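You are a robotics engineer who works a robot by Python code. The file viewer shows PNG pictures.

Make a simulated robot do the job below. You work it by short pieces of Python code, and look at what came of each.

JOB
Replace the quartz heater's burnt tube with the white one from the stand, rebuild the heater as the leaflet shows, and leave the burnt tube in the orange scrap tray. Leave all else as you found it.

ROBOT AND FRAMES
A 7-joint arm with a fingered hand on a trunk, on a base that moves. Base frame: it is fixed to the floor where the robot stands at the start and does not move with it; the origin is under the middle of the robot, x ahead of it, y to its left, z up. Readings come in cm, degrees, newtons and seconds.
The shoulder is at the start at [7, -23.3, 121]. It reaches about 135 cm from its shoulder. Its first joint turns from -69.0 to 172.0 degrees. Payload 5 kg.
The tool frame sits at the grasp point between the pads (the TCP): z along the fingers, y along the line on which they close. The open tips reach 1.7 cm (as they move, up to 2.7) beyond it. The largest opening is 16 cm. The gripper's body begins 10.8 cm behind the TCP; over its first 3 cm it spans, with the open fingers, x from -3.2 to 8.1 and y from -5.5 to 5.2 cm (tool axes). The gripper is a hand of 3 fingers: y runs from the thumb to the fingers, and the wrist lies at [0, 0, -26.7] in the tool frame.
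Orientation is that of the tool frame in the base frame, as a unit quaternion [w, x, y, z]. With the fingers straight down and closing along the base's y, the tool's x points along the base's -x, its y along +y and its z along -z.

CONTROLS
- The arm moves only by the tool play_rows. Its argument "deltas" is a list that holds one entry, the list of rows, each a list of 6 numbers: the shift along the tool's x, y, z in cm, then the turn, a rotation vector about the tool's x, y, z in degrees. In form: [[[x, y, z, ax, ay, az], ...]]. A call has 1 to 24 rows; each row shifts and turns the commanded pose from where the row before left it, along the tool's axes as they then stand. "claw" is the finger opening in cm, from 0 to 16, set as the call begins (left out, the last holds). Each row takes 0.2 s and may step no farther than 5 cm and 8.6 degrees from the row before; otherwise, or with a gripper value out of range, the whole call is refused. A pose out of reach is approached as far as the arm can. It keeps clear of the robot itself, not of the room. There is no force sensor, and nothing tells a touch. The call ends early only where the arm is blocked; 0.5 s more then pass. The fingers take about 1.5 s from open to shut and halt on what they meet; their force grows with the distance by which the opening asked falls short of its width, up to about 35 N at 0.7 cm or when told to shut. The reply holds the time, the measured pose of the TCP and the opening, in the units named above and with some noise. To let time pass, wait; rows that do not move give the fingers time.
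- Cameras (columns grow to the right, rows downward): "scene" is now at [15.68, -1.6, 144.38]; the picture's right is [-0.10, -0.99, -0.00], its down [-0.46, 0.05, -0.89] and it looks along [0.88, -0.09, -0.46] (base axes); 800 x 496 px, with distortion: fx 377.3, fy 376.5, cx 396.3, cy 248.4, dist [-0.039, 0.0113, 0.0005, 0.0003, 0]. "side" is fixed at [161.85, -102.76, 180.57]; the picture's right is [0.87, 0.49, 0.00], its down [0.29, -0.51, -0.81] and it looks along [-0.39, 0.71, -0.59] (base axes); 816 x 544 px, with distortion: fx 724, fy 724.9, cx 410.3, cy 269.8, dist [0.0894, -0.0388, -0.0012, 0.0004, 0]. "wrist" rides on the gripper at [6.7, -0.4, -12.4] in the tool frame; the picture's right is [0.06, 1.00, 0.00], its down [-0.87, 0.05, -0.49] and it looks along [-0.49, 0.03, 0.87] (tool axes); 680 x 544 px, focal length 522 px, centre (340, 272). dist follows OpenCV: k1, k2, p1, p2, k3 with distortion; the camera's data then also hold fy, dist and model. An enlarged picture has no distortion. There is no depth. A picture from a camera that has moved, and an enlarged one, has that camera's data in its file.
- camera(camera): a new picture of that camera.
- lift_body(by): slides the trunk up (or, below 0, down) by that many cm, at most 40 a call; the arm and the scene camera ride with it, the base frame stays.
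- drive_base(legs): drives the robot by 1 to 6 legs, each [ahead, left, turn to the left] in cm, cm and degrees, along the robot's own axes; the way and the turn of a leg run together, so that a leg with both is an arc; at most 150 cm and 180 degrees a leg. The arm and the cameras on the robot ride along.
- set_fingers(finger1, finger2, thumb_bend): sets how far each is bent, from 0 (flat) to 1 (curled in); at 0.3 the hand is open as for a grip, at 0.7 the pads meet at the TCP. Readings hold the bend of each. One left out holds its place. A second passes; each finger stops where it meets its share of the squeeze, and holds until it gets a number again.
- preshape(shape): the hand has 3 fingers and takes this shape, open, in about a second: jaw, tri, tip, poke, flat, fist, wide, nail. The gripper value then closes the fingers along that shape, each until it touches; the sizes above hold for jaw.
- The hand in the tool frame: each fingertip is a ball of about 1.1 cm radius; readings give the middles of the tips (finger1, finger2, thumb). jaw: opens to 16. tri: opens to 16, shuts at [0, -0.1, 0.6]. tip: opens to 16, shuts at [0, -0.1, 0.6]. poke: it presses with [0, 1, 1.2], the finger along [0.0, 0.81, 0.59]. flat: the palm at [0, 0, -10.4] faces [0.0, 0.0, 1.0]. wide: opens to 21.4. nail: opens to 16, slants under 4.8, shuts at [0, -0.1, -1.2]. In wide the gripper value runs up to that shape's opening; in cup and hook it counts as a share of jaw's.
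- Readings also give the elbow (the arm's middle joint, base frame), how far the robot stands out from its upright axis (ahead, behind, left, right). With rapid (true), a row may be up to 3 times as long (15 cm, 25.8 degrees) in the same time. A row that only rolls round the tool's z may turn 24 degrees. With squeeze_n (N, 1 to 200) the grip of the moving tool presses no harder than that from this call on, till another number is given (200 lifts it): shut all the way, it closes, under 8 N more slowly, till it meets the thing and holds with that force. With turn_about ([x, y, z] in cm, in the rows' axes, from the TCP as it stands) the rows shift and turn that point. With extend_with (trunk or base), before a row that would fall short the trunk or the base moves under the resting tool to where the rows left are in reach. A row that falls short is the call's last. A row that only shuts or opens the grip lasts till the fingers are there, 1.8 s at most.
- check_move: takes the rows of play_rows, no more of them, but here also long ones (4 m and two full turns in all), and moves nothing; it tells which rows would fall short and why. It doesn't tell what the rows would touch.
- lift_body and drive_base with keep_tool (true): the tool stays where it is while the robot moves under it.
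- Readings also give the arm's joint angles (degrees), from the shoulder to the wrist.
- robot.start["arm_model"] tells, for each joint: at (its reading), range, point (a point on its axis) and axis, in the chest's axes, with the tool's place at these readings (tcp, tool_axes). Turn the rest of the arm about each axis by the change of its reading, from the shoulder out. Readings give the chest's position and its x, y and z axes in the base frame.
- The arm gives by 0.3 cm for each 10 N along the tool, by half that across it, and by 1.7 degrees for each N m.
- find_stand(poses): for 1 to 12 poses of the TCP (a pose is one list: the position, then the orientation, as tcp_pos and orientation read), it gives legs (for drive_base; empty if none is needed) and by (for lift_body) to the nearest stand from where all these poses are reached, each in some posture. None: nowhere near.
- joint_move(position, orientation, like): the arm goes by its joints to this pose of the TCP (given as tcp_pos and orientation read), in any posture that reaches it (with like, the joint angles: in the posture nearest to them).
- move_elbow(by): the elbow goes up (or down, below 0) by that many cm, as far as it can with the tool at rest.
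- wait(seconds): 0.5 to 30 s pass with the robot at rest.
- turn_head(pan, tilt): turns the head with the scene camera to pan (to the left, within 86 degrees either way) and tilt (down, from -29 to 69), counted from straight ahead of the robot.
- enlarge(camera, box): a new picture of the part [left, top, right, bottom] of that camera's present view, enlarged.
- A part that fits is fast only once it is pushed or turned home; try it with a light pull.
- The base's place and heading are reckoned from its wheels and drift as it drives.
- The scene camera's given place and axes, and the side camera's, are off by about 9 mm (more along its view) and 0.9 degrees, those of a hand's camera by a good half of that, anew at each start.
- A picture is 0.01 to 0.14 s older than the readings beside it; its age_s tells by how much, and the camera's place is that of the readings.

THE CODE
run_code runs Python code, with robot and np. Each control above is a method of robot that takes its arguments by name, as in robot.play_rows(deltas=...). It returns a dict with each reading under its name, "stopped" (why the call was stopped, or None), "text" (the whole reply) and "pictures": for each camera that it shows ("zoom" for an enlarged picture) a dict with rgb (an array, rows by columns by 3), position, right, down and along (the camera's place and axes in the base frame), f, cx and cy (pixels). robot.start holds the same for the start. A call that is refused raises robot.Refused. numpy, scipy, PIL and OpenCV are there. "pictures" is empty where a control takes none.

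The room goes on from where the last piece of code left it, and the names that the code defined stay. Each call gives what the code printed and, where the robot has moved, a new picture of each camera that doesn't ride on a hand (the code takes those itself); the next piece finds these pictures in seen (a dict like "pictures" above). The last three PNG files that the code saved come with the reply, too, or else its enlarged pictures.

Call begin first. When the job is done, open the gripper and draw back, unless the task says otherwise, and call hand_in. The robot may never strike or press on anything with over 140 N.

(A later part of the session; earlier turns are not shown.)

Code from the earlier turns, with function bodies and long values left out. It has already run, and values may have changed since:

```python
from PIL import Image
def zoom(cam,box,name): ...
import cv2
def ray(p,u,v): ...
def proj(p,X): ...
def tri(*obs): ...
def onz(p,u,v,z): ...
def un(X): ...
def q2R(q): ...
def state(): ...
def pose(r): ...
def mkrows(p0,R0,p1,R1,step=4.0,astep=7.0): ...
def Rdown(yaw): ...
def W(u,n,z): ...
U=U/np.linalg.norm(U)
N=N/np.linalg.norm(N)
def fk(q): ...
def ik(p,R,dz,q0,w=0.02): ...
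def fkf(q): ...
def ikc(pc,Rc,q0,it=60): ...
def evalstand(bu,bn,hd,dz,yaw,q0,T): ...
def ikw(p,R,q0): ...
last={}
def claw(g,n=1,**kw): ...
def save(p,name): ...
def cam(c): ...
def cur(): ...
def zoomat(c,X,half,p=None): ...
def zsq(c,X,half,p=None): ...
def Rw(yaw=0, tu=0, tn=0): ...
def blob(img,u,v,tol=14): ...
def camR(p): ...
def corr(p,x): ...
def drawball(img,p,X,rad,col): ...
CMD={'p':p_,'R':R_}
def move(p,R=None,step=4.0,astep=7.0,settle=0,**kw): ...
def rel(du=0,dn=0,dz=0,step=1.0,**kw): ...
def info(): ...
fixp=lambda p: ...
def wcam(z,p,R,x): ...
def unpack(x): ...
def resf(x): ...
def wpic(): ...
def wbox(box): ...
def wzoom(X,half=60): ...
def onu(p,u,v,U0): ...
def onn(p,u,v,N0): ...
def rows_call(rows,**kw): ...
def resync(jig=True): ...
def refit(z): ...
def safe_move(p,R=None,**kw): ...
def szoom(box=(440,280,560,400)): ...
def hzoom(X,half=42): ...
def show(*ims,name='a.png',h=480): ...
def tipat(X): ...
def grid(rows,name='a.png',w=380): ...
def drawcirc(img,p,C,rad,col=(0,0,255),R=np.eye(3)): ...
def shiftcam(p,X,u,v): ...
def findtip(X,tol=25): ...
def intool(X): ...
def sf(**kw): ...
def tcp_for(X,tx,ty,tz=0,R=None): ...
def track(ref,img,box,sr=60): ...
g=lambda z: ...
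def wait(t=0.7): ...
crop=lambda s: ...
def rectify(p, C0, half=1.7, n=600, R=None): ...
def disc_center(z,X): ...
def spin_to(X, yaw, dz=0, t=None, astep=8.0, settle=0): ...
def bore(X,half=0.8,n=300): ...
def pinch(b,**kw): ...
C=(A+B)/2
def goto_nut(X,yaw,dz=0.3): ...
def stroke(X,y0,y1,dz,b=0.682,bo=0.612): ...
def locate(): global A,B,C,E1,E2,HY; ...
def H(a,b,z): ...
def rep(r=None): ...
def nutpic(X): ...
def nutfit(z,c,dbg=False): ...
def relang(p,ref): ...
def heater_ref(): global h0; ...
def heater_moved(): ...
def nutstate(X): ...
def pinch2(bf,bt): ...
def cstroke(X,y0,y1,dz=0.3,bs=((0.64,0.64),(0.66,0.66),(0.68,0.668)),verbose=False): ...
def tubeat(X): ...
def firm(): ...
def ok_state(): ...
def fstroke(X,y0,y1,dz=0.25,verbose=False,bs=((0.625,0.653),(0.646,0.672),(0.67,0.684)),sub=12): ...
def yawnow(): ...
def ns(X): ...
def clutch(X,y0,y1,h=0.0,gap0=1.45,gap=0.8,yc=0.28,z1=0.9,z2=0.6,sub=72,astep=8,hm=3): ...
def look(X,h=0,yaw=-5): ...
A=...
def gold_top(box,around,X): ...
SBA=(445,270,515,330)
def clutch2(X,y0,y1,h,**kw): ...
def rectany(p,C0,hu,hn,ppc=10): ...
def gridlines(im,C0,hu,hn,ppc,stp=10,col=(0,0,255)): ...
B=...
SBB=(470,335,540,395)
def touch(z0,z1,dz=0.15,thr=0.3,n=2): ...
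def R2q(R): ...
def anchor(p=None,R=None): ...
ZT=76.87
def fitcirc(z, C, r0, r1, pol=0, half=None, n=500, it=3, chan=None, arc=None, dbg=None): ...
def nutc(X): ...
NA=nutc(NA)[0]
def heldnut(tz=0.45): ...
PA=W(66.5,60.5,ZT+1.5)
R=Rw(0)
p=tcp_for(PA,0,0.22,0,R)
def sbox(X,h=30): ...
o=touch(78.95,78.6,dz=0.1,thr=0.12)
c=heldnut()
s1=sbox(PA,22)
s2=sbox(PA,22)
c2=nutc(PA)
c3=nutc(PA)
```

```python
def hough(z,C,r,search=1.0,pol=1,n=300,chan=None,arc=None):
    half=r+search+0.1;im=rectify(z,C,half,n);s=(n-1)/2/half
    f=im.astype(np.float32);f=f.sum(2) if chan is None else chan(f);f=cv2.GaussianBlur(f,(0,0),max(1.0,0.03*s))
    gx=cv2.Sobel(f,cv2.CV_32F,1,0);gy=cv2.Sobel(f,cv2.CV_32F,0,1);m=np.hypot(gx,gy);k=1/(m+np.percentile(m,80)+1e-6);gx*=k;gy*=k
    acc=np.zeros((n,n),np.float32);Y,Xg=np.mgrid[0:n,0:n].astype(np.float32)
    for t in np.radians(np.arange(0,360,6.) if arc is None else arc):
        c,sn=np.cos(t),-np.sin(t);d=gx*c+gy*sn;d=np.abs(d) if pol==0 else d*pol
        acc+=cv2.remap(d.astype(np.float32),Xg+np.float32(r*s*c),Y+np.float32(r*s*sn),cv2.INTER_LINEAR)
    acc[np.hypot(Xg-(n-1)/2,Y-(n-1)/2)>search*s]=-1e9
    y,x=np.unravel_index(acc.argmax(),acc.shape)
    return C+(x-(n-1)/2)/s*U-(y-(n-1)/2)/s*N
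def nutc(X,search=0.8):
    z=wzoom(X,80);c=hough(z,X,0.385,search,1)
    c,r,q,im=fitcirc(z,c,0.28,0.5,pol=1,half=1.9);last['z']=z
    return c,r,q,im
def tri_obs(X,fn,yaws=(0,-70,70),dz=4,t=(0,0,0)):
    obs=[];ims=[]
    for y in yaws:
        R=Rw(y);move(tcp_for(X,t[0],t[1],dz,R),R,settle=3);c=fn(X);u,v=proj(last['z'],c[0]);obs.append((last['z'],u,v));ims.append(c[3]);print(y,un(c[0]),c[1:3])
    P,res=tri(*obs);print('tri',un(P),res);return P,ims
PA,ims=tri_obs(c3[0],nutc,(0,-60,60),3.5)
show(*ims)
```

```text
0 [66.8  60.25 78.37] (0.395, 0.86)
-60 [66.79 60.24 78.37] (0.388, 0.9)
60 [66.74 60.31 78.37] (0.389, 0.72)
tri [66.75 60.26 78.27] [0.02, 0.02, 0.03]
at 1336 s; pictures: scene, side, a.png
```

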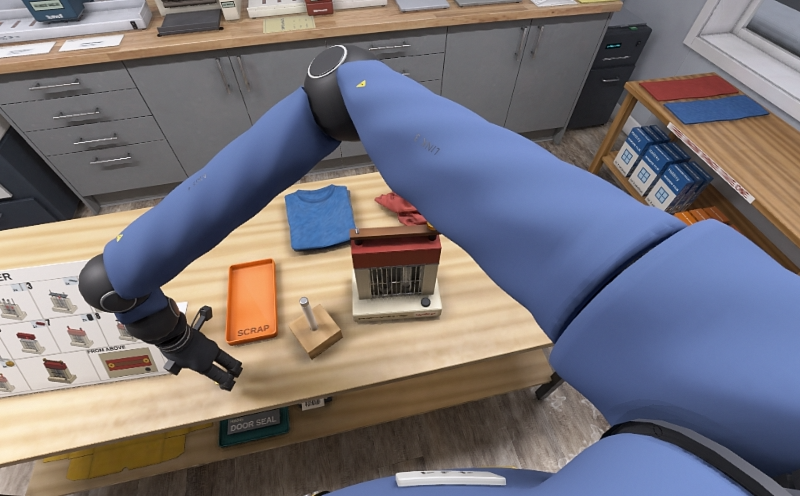

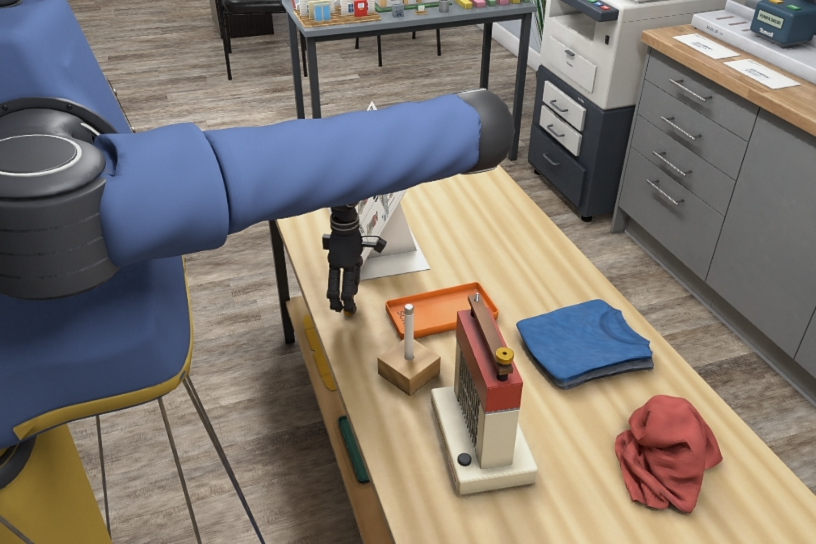

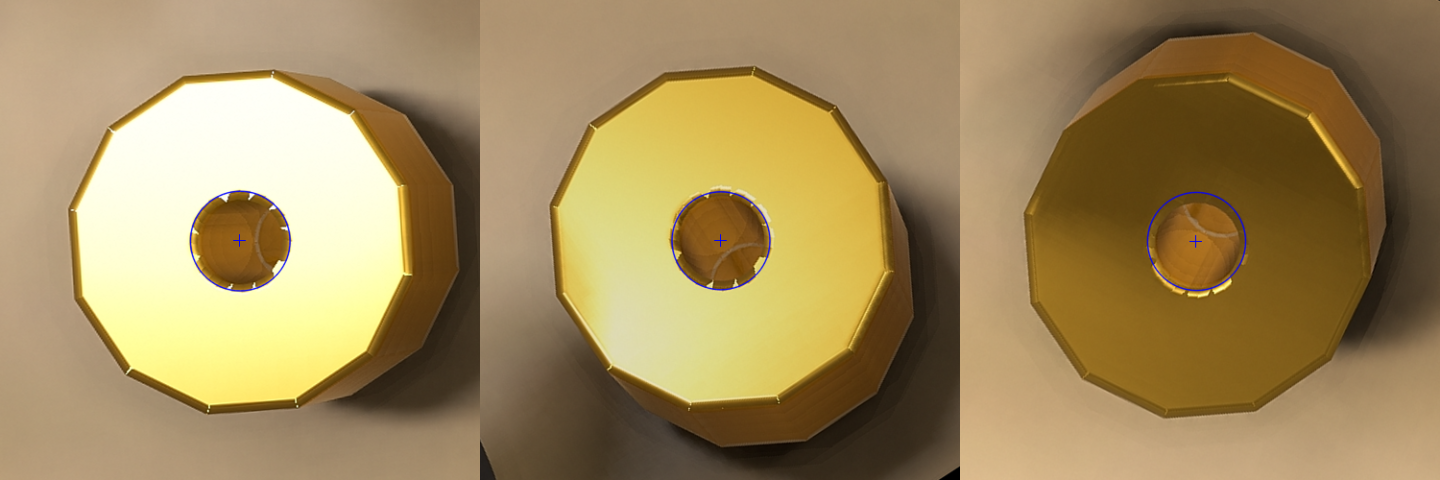

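```python
def travel(p,R=None,zs=111,step=4,settle=1):
    R=CMD['R'] if R is None else R
    if CMD['p'][2]<zs: safe_move(np.r_[CMD['p'][:2],zs],step=step)
    safe_move(np.r_[p[:2],max(zs,p[2])],R,step=step)
    return safe_move(p,R,step=step,settle=settle)
move(CMD['p'],Rw(0))
R=Rw(HY);NB=B+[0,0,0.5]
travel(tcp_for(NB,0,0.28,4,R),R,settle=2);anchor()
c=nutc(NB);NB=c[0];print(un(NB),c[1:3])
move(tcp_for(NB,0,0.28,0.5),step=0.9,settle=2);NB=nutc(NB)[0];print(intool(NB))
move(tcp_for(NB,0,0.28,0.5),settle=1);heater_ref()
for gp in (2.45,2.1,1.75):
    claw(gp,3);rep()
c=heldnut(0.5)
rel(dz=0.3,step=0.15,settle=2);rep()
c2=heldnut(0.5);print(heater_moved())
show(g(szoom(SBB)),c[3],c2[3])
```

```text
anchor [-0.04 -0.01 -0.09] [-0.03  0.11  0.09] [115.8, 39.5, -120.1, 126.1, -68.2, 8.2, -0.7]
[118.03  72.13 105.88] (0.387, 0.88)
[-0.08  0.33  0.5 ]
1352.9 z 106.38 [0.64, 0.64, 0.64] 2.46 [[1.43, 2.39, 0.65], [-1.5, 2.23, 0.64], [0.06, -2.39, 0.5]] [-0.   -0.09 -0.07] [-0.03  0.11  0.09]
1354.2 z 106.38 [0.65, 0.66, 0.65] 2.16 [[1.45, 2.02, 0.66], [-1.52, 2.05, 0.59], [0.0, -2.09, 0.4]] [-0.   -0.09 -0.07] [-0.03  0.11  0.09]
1355.3 z 106.38 [0.66, 0.66, 0.65] 1.93 [[1.45, 2.02, 0.66], [-1.54, 1.89, 0.5], [0.08, -1.97, 0.42]] [ 0.01 -0.08 -0.07] [-0.03  0.11  0.09]
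nut in tool [0.05 0.28 0.5 ] (0.399, 0.81)
1356.6 z 106.68 [0.65, 0.66, 0.65] 2.03 [[1.45, 2.02, 0.66], [-1.52, 1.95, 0.56], [0.08, -1.97, 0.42]] [ 0.02  0.13 -0.01] [-0.03  0.11  0.09]
nut in tool [0.06 0.29 0.5 ] (0.396, 0.77)
0
at 1357 s; pictures: scene, side, a.png
```

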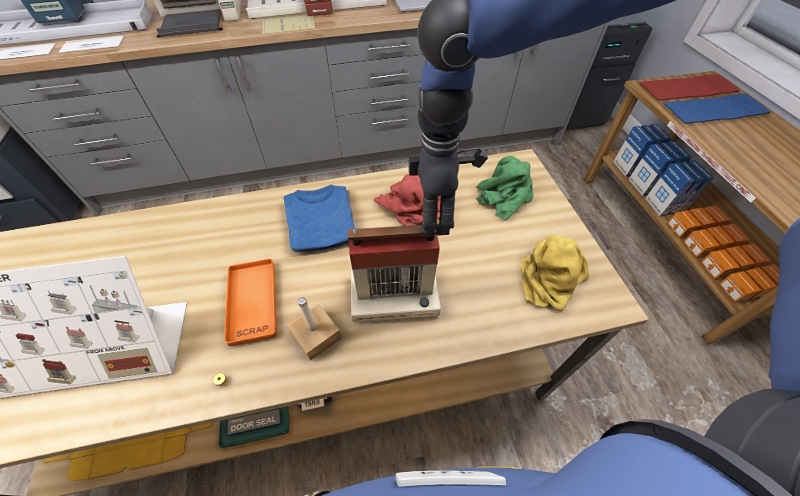

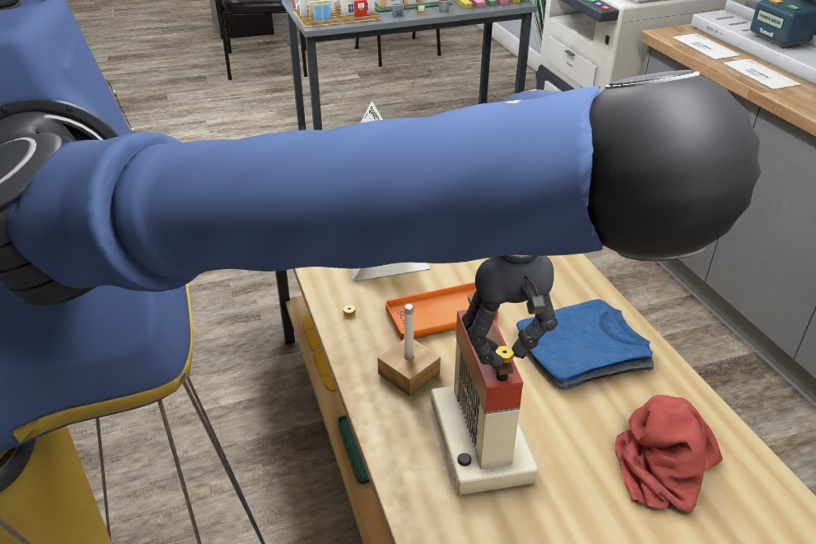

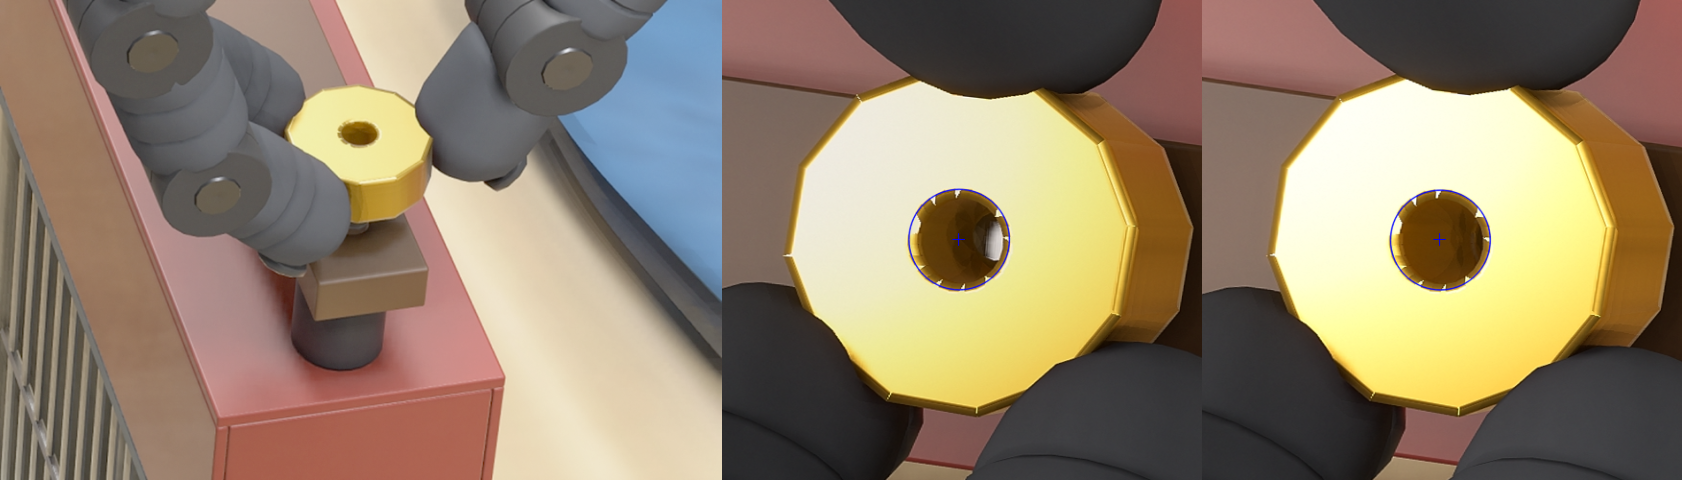

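```python
rel(dz=1.5,step=0.3,settle=1);c=heldnut(0.5);t=intool(c[0])
move(np.r_[CMD['p'][:2],111],step=1.5)
PB=W(78.0,60.3,ZT+1.42);R=Rw(0);p=tcp_for(PB,t[0],t[1],0,R)
travel(np.r_[p[:2],80.5],R,step=3);c2=heldnut(0.5);info()
move(np.r_[CMD['p'][:2],79.1],step=0.5);o=touch(79.0,78.85,dz=0.1,thr=0.12);print(o)
s1=sbox(PB,22)
claw(2.1,2);claw(2.6,2);claw(3.2,2);rep()
rel(dz=3,step=0.7,settle=1);c3=nutc(PB);PB=c3[0];print(un(PB),c3[1:3])
show(g(s1),c3[3],g(sbox(PB,22)))
```

```text
nut in tool [0.08 0.28 0.5 ] (0.398, 0.77)
nut in tool [0.07 0.24 0.5 ] (0.39, 0.87)
t 1367.2 cmd [77.92 60.58 80.5 ] err [-0.05 -0.05  0.14] [-0.12  0.32 -0.1 ] gap 1.93 tips [[1.45, 2.02, 0.66], [-1.45, 1.87, 0.55], [0.01, -2.11, 0.53]]
[(79.0, -0.03), (78.9, -0.05)]
1372.8 z 78.90 [0.62, 0.62, 0.62] 3.16 [[1.53, 2.59, 0.54], [-1.56, 2.62, 0.63], [0.02, -2.75, 0.49]] [-0.07 -0.2  -0.03] [-0.12  0.32 -0.1 ]
[77.95 60.3  78.29] (0.395, 0.86)
at 1374 s; pictures: scene, side, a.png
```

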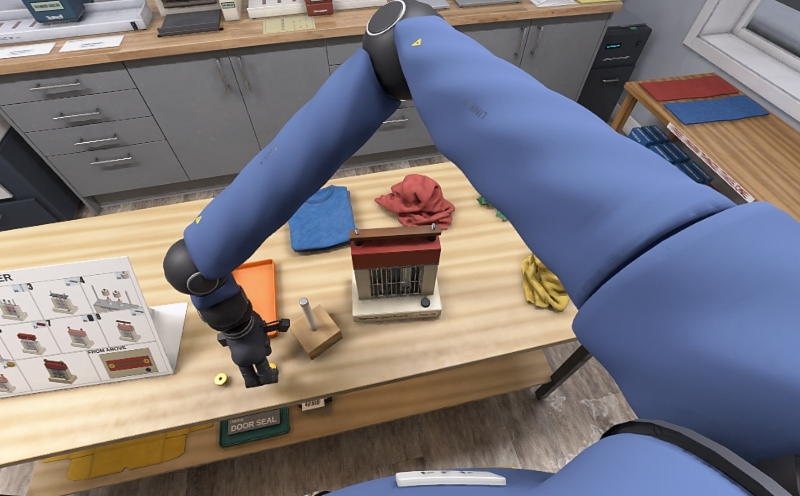

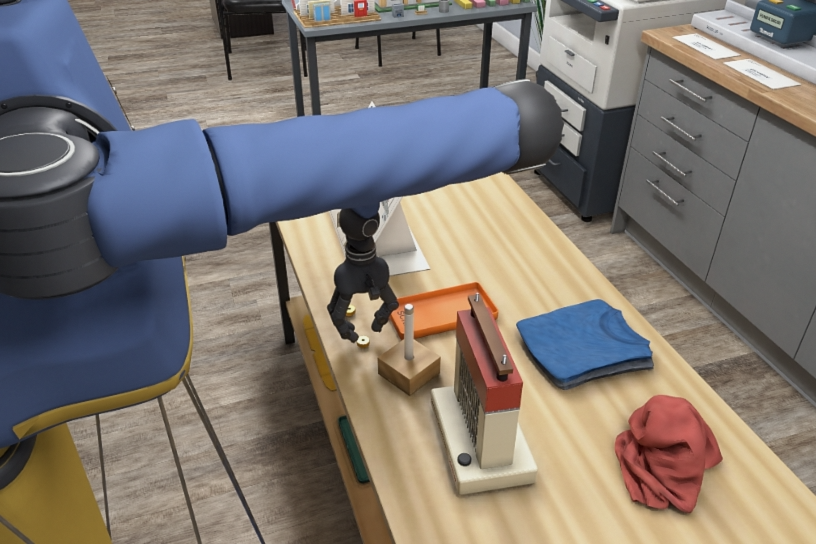

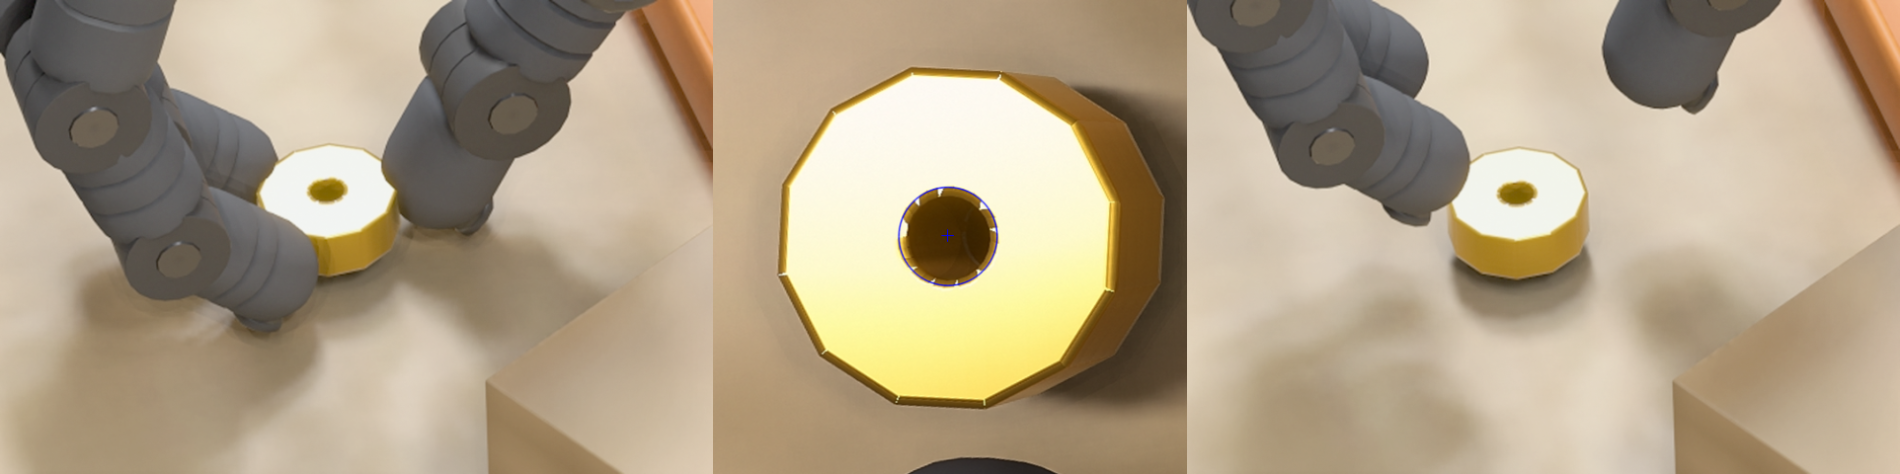

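```python
Cc=(A+B)/2;R=Rw(HY)
travel(np.r_[Cc[:2],111]+R[:,0]*4.3,R);claw(8,3);anchor()
move(np.r_[Cc[:2],110]+R[:,0]*4.3,R,settle=2)
za,zb=wzoom(A,46),wzoom(B,46)
show(wpic(),za,zb)
print(un(tipat(A)),un(tipat(B)))
```

```text
anchor [-0.07  0.07  0.04] [-0.14  0.07 -0.02] [116.2, 35.9, -118.7, 125.4, -67.9, 9.9, 2.6]
Traceback (most recent call last):
  File "code112", line 6, in <module>
    print(un(tipat(A)),un(tipat(B)))
          ~~^^^^^^^^^^
  File "code6", line 4, in un
    def un(X): return np.array([X@U,X@N,X[2]])
                                ~^~
ValueError: matmul: Input operand 0 does not have enough dimensions (has 0, gufunc core with signature (n?,k),(k,m?)->(n?,m?) requires 1)
at 1386 s; pictures: scene, side, a.png
```

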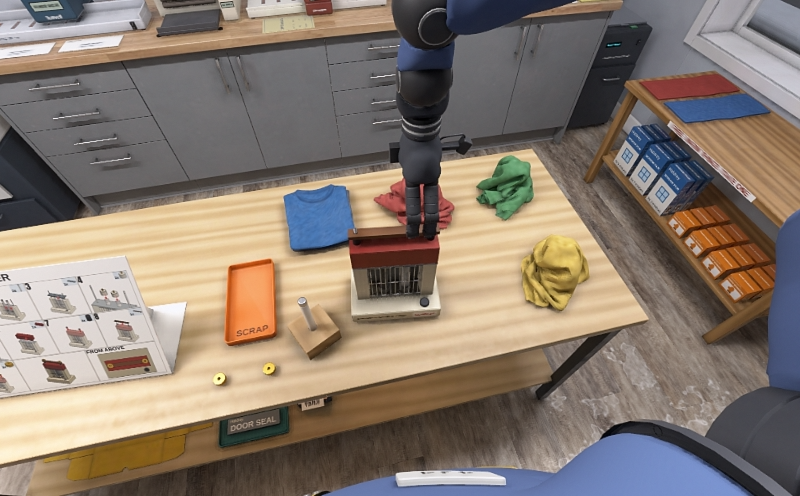

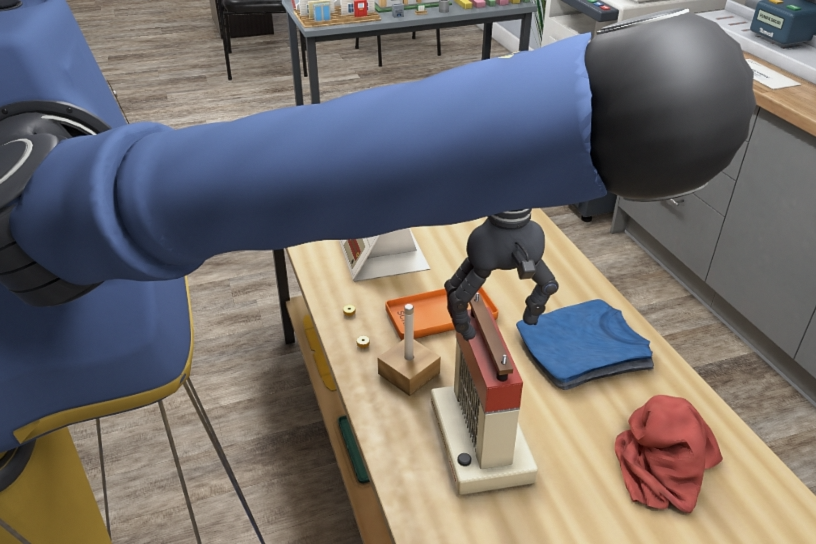

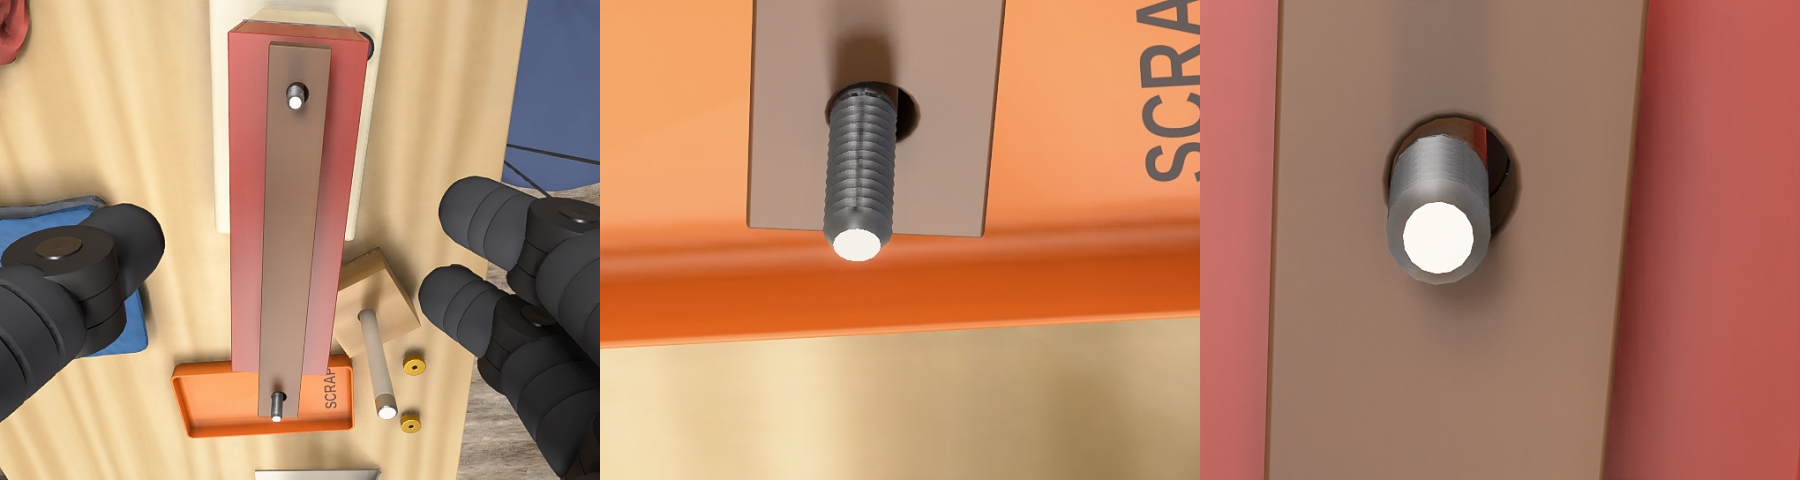

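```python
def findtip(X,tol=25):
    z=wzoom(X,46);u,v=proj(z,X);img=z['rgb'];mn=img.min(2).astype(int)
    k=np.linalg.norm(proj(z,X+0.195*U)-[u,v])*np.linalg.norm(proj(z,X+0.195*N)-[u,v])*np.pi
    best=None
    for th in (235,215,190,165,140,120):
        gg=((mn>th)&(np.ptp(img.astype(int),axis=2)<22)).astype(np.uint8);gg=cv2.morphologyEx(gg,cv2.MORPH_OPEN,np.ones((7,7),np.uint8))
        n,lab,st,ce=cv2.connectedComponentsWithStats(gg)
        c=[(np.hypot(ce[i][0]-u,ce[i][1]-v),i) for i in range(1,n) if 0.65*k<st[i,4]<1.4*k and st[i,4]>0.68*st[i,2]*st[i,3]]
        if c and min(c)[0]<200:
            i=min(c)[1];return z,ce[i][0],ce[i][1],st[i,4]/k
    return None
oa,ob=[],[]
for off,zz,yw in ((4.3,110,0),(0,110,0),(2,113,0),(-4.3,110,180-25),(-4.3,110,-130)):
    if abs(yw)>100: continue
    move(np.r_[Cc[:2],zz]+Rw(HY)[:,0]*off,Rw(HY+yw),settle=3)
    for X,o in ((A,oa),(B,ob)):
        f=findtip(X)
        if f: o.append(f[:3]);print(off,zz,un(onz(*f[:3],105.38)),round(f[3],2))
for X,o in ((A,oa),(B,ob)):
    for yw in (-70,70,0):
        R=Rw(HY+yw);move(np.r_[X[:2],110],R,settle=3);f=findtip(X)
        if f: o.append(f[:3]);print(yw,un(onz(*f[:3],105.38)),round(f[3],2))
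    P,res=tri(*o);print(un(P),res)
show(wpic())
```

```text
4.3 110 [102.56  74.39 105.38] 0.99
4.3 110 [118.02  72.18 105.38] 1.02
0 110 [102.49  74.4  105.38] 1.03
2 113 [102.38  74.39 105.38] 1.07
2 113 [118.07  72.14 105.38] 1.06
70 [102.56  74.36 105.38] 1.04
0 [102.6   74.29 105.38] 1.03
[102.58  74.37 105.46] [0.05, 0.02, 0.09, 0.03, 0.09]
70 [118.03  72.18 105.38] 1.03
0 [117.92  72.12 105.38] 0.65
[118.04  72.16 105.48] [0.02, 0.04, 0.05, 0.08]
at 1410 s; pictures: scene, side, a.png
```

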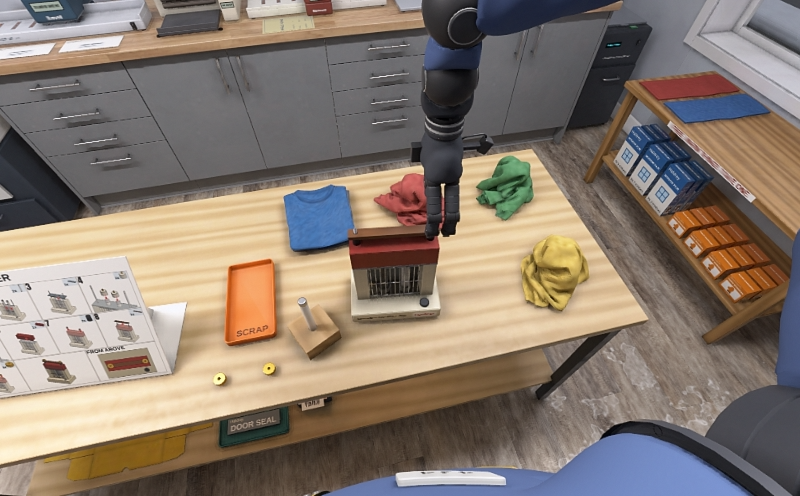

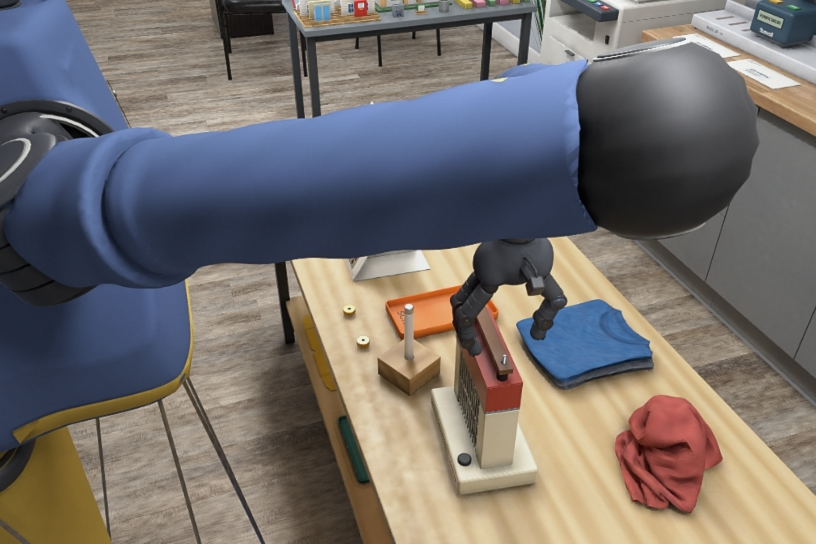

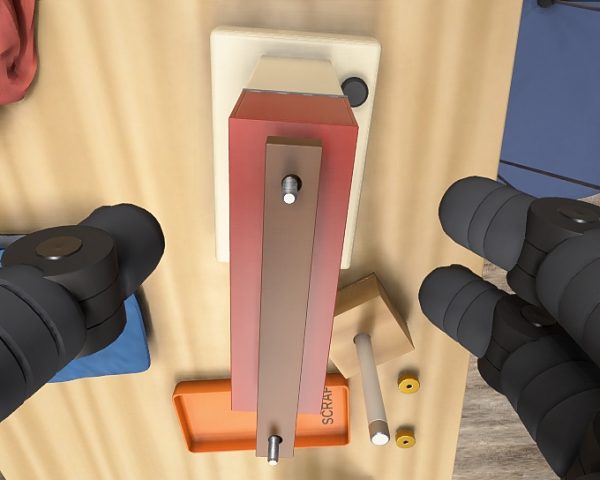

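```python
def setAB(a,b):
    global A,B,HY,C,E1,E2
    A,B=a.copy(),b.copy();A[2]=B[2]=105.46;d=B-A;HY=np.degrees(np.arctan2(d@N,d@U));C=(A+B)/2;E1=d/np.linalg.norm(d);E2=np.cross([0,0,1.],E1)
    print('A',un(A),'B',un(B),'yaw',round(HY,2),'len',round(np.linalg.norm(d),2))
setAB(W(102.58,74.37,0),W(118.04,72.16,0))
def sample(z,P):
    sh=P.shape[:-1];c=(P.reshape(-1,3)-z['position'])@camR(z);uv=(c[:,:2]/c[:,2:]*z['f']+[z['cx'],z['cy']]).astype(np.float32).reshape(*sh,2)
    im=cv2.remap(z['rgb'].astype(np.float32),uv[...,0],uv[...,1],cv2.INTER_CUBIC,borderMode=cv2.BORDER_REPLICATE)
    ins=(uv[...,0]>1)&(uv[...,0]<z['rgb'].shape[1]-2)&(uv[...,1]>1)&(uv[...,1]<z['rgb'].shape[0]-2)
    return im,ins
def edge(z,O,ex,ey,xs,y0,sr=0.35,tol=0.03):
    # straight edge along ex near y0; returns offset at x=0, slope (deg), share of inliers
    ys=np.arange(y0-sr,y0+sr,0.01);xs=np.asarray(xs,float)
    im,ins=sample(z,O+xs[:,None,None]*ex+ys[None,:,None]*ey)
    im=cv2.GaussianBlur(im,(13,1),1.5);D=np.linalg.norm(np.gradient(im,axis=1),axis=2);ok0=ins.all(1)
    e=ys[D.argmax(1)];xs,e=xs[ok0],e[ok0]
    if len(xs)<4: return np.nan,np.nan,0
    best=None;rs=np.random.RandomState(0)
    for j in range(150):
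        i=rs.choice(len(xs),2,replace=False);sl=(e[i[0]]-e[i[1]])/(xs[i[0]]-xs[i[1]]);ok=np.abs(e[i[0]]+sl*(xs-xs[i[0]])-e)<tol
        if best is None or ok.sum()>best.sum(): best=ok
    co=np.polyfit(xs[best],e[best],1);return round(float(co[1]),3),round(float(np.degrees(np.arctan(co[0]))),2),round(float(best.mean()),2)
def plane_img(z,O,ex,ey,x0,x1,y0,y1,ppc=60):
    xs=np.arange(x0,x1,1/ppc);ys=np.arange(y1,y0,-1/ppc);im,ins=sample(z,O+xs[None,:,None]*ex+ys[:,None,None]*ey);im=np.clip(im,0,255).astype(np.uint8);im[~ins]=0
    for x in np.arange(np.ceil(x0),x1): 
        X=int(round((x-x0)*ppc));cv2.line(im,(X,0),(X,8),(0,0,255),1);cv2.putText(im,'%g'%x,(X+2,20),0,0.4,(0,0,255),1)
    for y in np.arange(np.ceil(y0),y1):
        Y=int(round((y1-y)*ppc));cv2.line(im,(0,Y),(8,Y),(0,0,255),1);cv2.putText(im,'%g'%y,(10,Y+4),0,0.4,(0,0,255),1)
    return im
ZH=103.93;R=Rw(HY)
move(H(0,0,110),R);claw(4,3);move(H(0,0,106),step=1.5,settle=2)
w=wpic();O=H(0,0,ZH);xs=np.r_[np.arange(-7,-4,0.2),np.arange(2,6,0.2)]
e1,e2=edge(w,O,E1,E2,xs,1.1),edge(w,O,E1,E2,xs,-1.1);print(e1,e2,un(tipat(A)))
Image.fromarray(plane_img(w,O,E1,E2,-10.5,8,-4,4,80)).save('a.png')
```

```text
A [102.58  74.37 105.46] B [118.04  72.16 105.46] yaw -8.14 len 15.62
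(1.023, -0.02, 0.91) (-1.17, 0.14, 1.0) [102.64  74.34 105.46]
at 1413 s; pictures: scene, side, a.png
```

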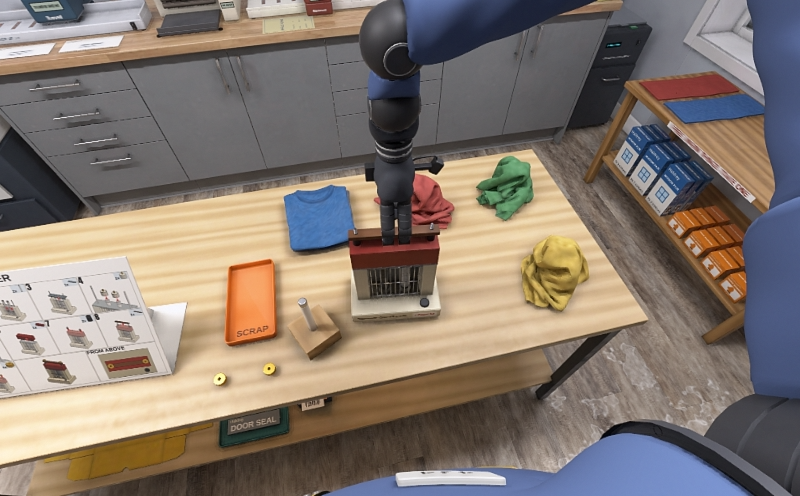

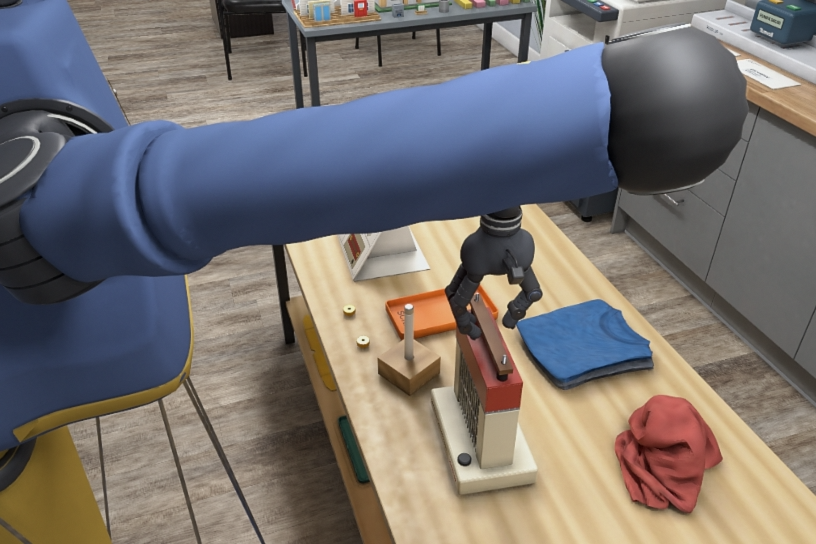

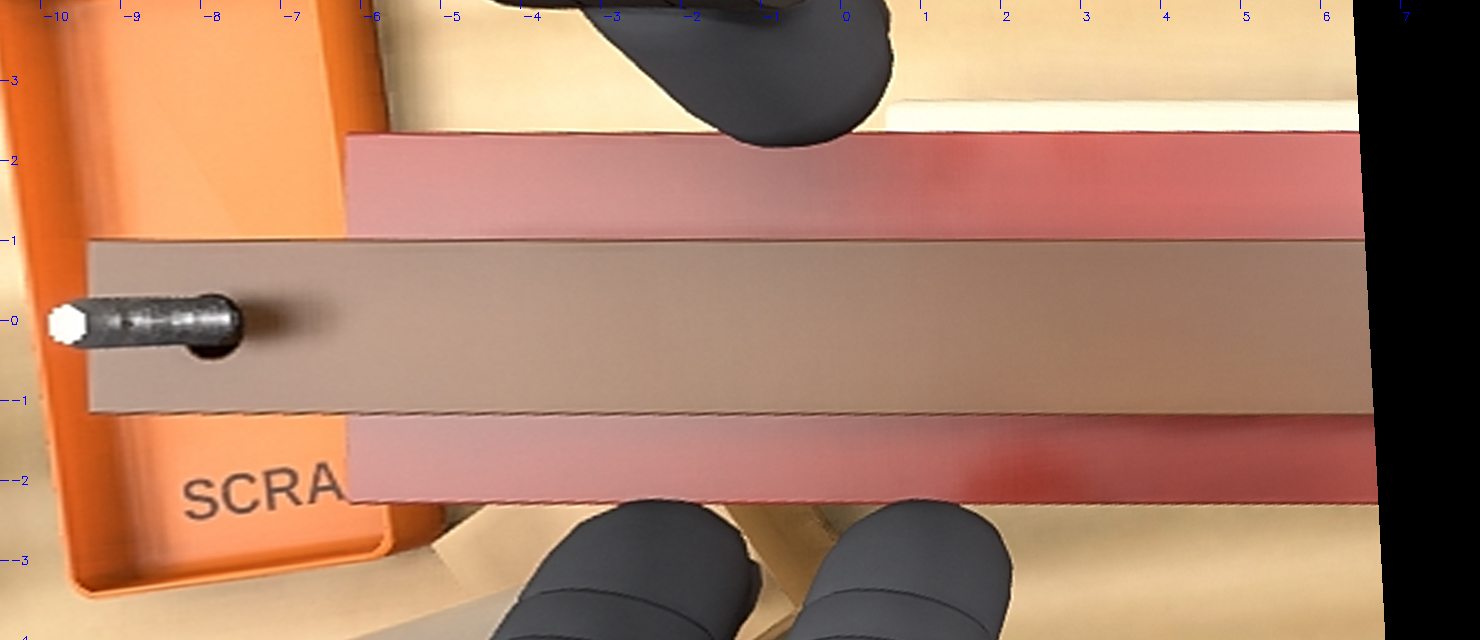

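```python
move(H(0,0,104.05),step=0.8,settle=2);heater_ref()
def held_bar(tz,hw,xs=None,sr=0.35):
    w=wpic();R=CMD['R'];O=CMD['p']+R[:,2]*tz;xs=np.r_[np.arange(-7,-3.5,0.2),np.arange(2.6,6,0.2)] if xs is None else xs
    e1,e2=edge(w,O,R[:,0],R[:,1],xs,hw,sr),edge(w,O,R[:,0],R[:,1],xs,-hw,sr)
    print('edges',e1,e2,'mid %.3f yaw %.2f width %.3f'%((e1[0]+e2[0])/2,(e1[1]+e2[1])/2,e1[0]-e2[0]))
    return w,O,(e1[0]+e2[0])/2,(e1[1]+e2[1])/2
tzH=104.05-ZH
held_bar(tzH,1.1)
for gp in (2.45,2.1,1.75):
    claw(gp,3);rep()
held_bar(tzH,1.1)
rel(dz=0.3,step=0.15,settle=2);rep();w,O,_,_=held_bar(tzH,1.1);print(heater_moved())
SBH=(440,270,560,400)
show(plane_img(w,O,CMD['R'][:,0],-CMD['R'][:,1],-10.5,8,-4,4,50),g(szoom(SBH)))
```

```text
edges (1.193, -0.12, 0.97) (-1.001, -0.0, 0.91) mid 0.096 yaw -0.06 width 2.194
1415.9 z 104.05 [0.64, 0.64, 0.64] 2.47 [[1.54, 2.32, 0.72], [-1.52, 2.3, 0.57], [-0.05, -2.49, 0.52]] [-0.08  0.05  0.02] [-0.1   0.33 -0.07]
1416.9 z 104.05 [0.65, 0.65, 0.64] 2.2 [[1.54, 1.98, 0.57], [-1.42, 2.15, 0.63], [0.06, -2.24, 0.48]] [-0.08  0.05  0.02] [-0.1   0.33 -0.07]
1418.1 z 104.05 [0.66, 0.66, 0.65] 1.97 [[1.5, 1.84, 0.58], [-1.59, 1.88, 0.69], [0.02, -1.97, 0.42]] [-0.08  0.05  0.02] [-0.1   0.33 -0.07]
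edges (1.082, -0.02, 1.0) (-1.117, 0.24, 1.0) mid -0.017 yaw 0.11 width 2.199
1419.4 z 104.35 [0.66, 0.66, 0.65] 1.85 [[1.5, 1.84, 0.58], [-1.59, 1.88, 0.69], [0.04, -2.12, 0.46]] [-0.08  0.04 -0.07] [-0.1   0.33 -0.07]
edges (1.068, -0.13, 0.97) (-1.122, 0.24, 1.0) mid -0.027 yaw 0.05 width 2.190
0
at 1419 s; pictures: scene, side, a.png
```

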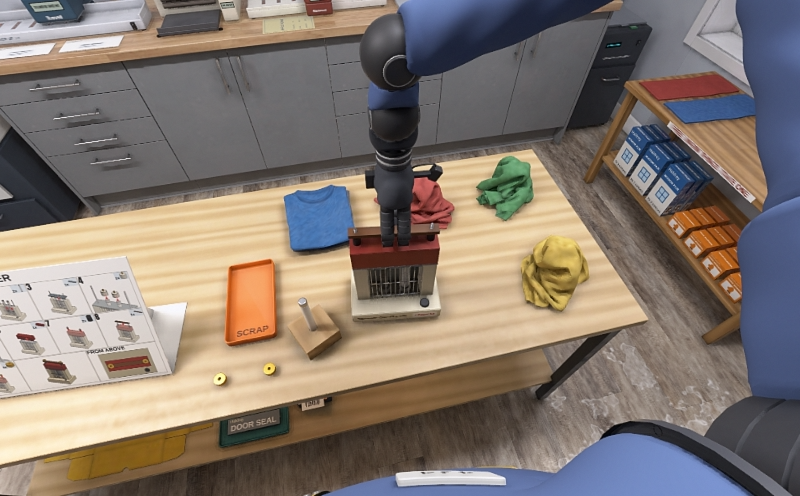

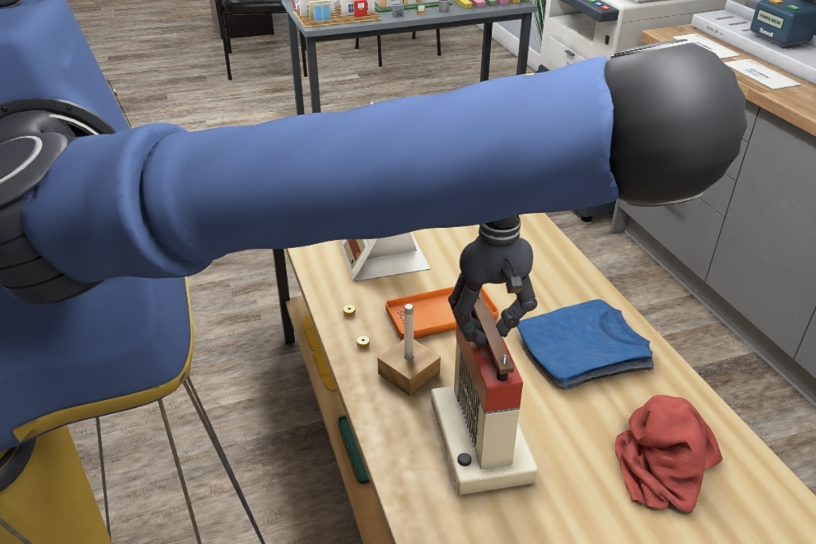

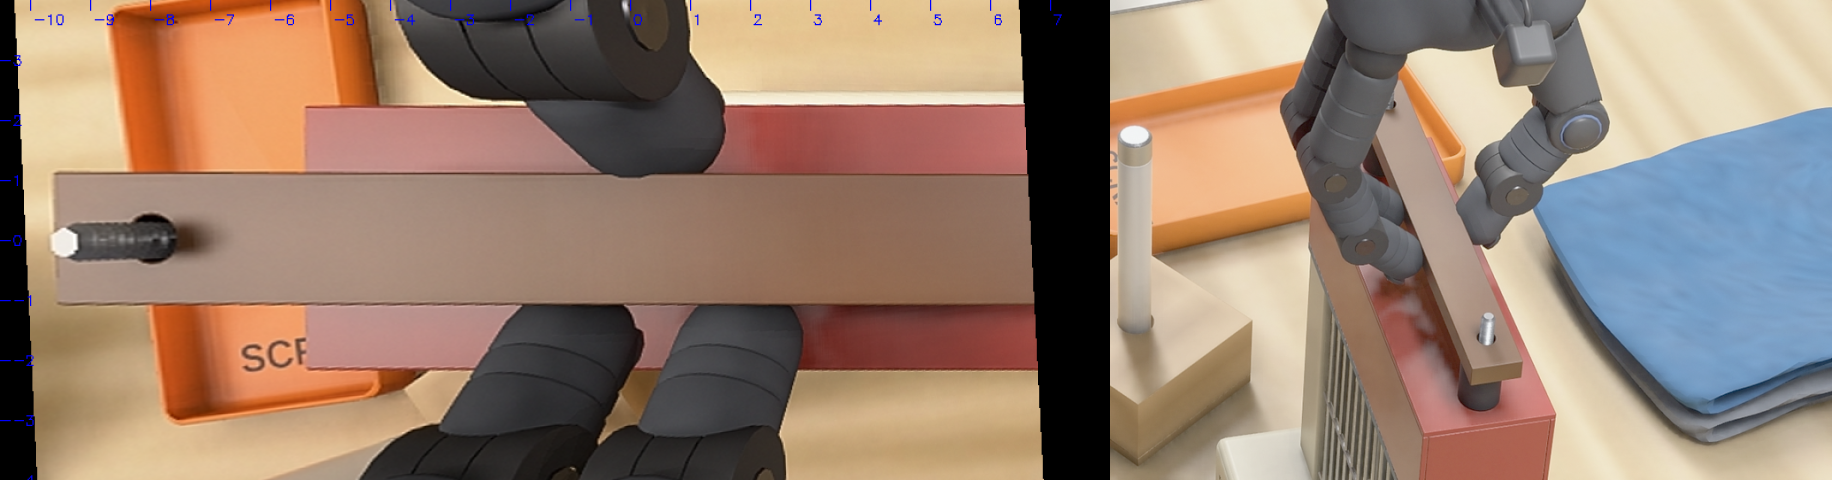

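```python
rel(dz=3.0,step=0.3,settle=2);rep();w,O,m,yw=held_bar(tzH,1.1);print(heater_moved())
i1=plane_img(w,O,CMD['R'][:,0],-CMD['R'][:,1],-10.5,8,-3,3,50);s1=szoom(SBH);hz=hzoom(CMD['p'],55)
move(np.r_[CMD['p'][:2],111],step=1.5)
PH=(PA+PB)/2;d=PB-PA;R=Rw(np.degrees(np.arctan2(d@N,d@U)))
safe_move(W(72.3,60.3,111),R,step=3);safe_move(np.r_[PH[:2],83],R,step=3,settle=2);rep()
w,O,m,yw=held_bar(tzH,1.1)
i2=plane_img(w,O,CMD['R'][:,0],-CMD['R'][:,1],-10.5,8,-3,3,50)
Image.fromarray(np.vstack([np.hstack([i1,i2]),cv2.resize(np.hstack([cv2.resize(g(x),(700,560)) for x in (s1,hz,sbox(PH,45))]),(i1.shape[1]*2,493))])).save('a.png')
```

```text
1422.3 z 107.35 [0.66, 0.66, 0.65] 1.85 [[1.5, 1.84, 0.58], [-1.51, 1.94, 0.77], [0.04, -2.12, 0.46]] [-0.08 -0.04  0.  ] [-0.1   0.33 -0.07]
edges (1.07, -0.04, 0.89) (-1.116, 0.08, 0.83) mid -0.023 yaw 0.02 width 2.186
0
1430.2 z 83.00 [0.66, 0.65, 0.65] 1.81 [[1.5, 1.84, 0.58], [-1.51, 2.04, 0.6], [0.04, -2.12, 0.46]] [-0.04  0.12  0.01] [ 0.11  0.04 -0.07]
edges (1.054, -0.44, 0.97) (-1.125, -0.29, 1.0) mid -0.035 yaw -0.36 width 2.179
at 1430 s; pictures: scene, side, a.png
```

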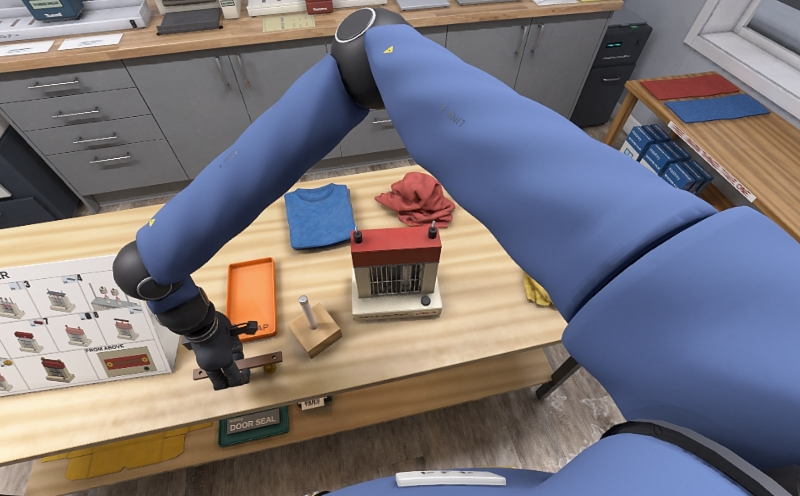

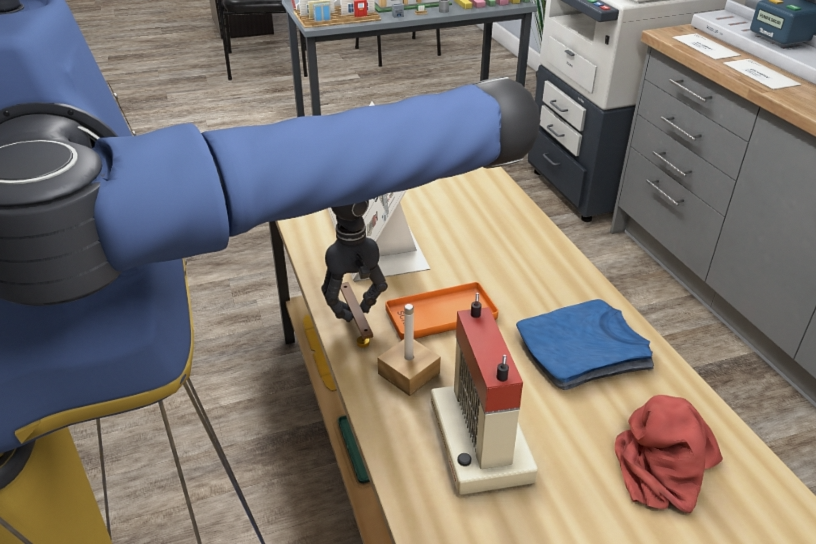

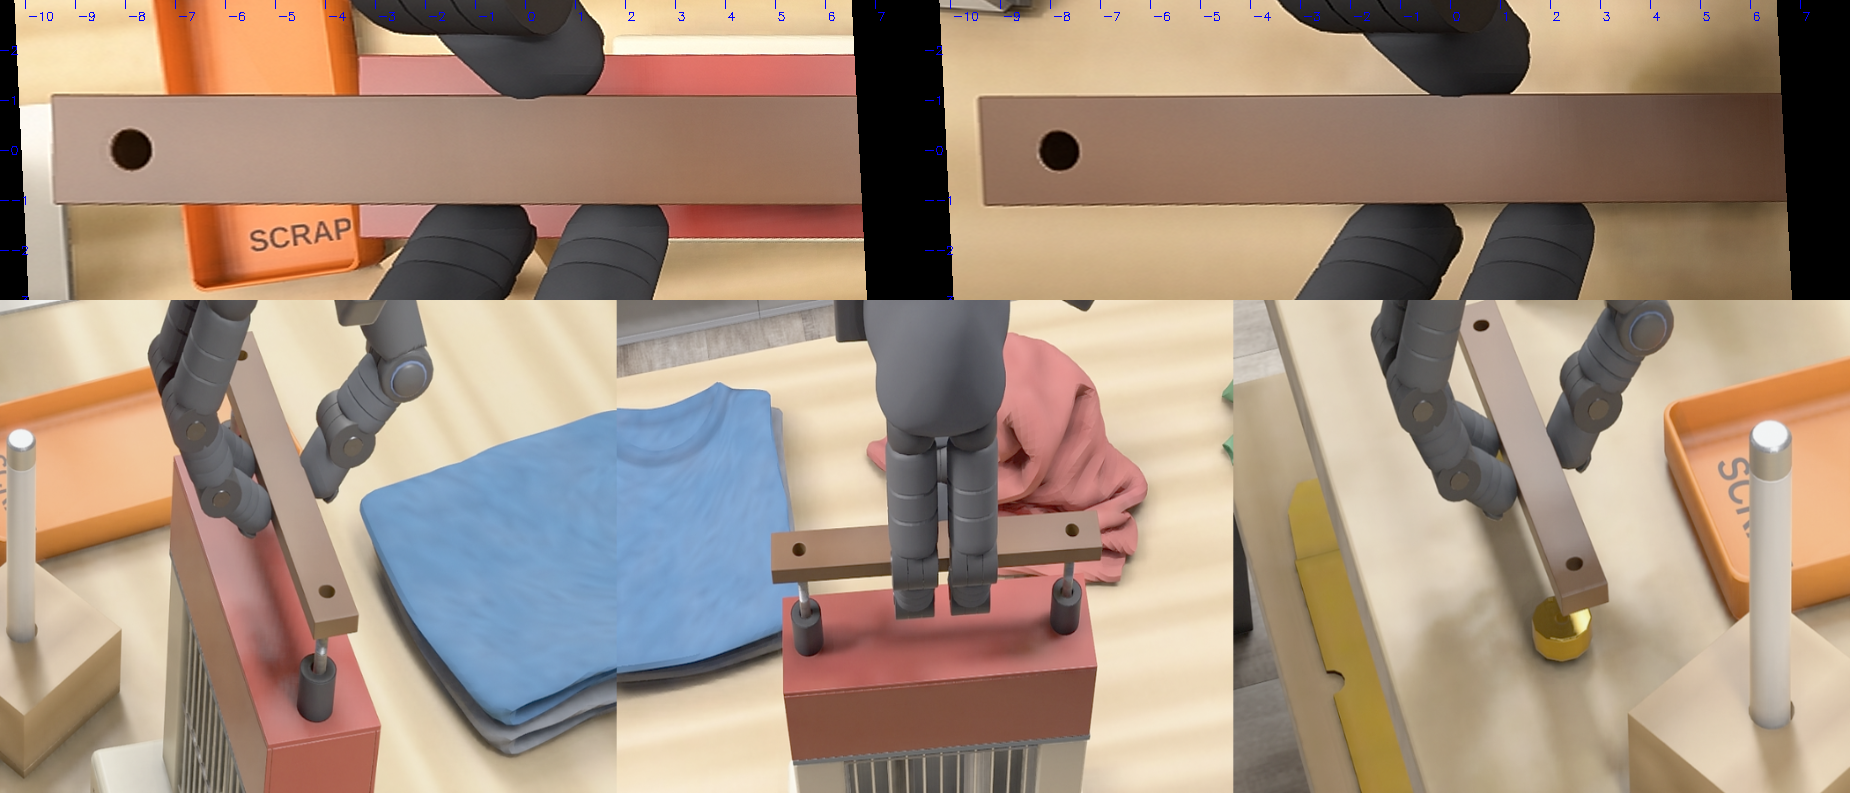

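```python
move(np.r_[PH[:2],80.0],step=1);move(np.r_[PH[:2],79.40],step=0.2,settle=2);rep()
s1=sbox(PH,40)
claw(2.1,2);claw(2.6,2);claw(4,2);HAND_POSE=(CMD['p'].copy(),CMD['R'].copy())
w,O,m,yw=held_bar(0.11,1.1)
rel(dz=4,step=1,settle=1)
show(g(s1),g(sbox(PH,40)),plane_img(w,O,CMD['R'][:,0],-CMD['R'][:,1],-10.5,8,-4,4,50))
```

```text
1432.8 z 79.40 [0.66, 0.65, 0.65] 1.93 [[1.48, 1.99, 0.67], [-1.51, 2.04, 0.6], [0.04, -2.12, 0.46]] [ 0.01 -0.03  0.15] [ 0.11  0.04 -0.07]
edges (1.025, -0.48, 0.74) (-1.147, -0.24, 0.74) mid -0.061 yaw -0.36 width 2.172
at 1436 s; pictures: scene, side, a.png
```

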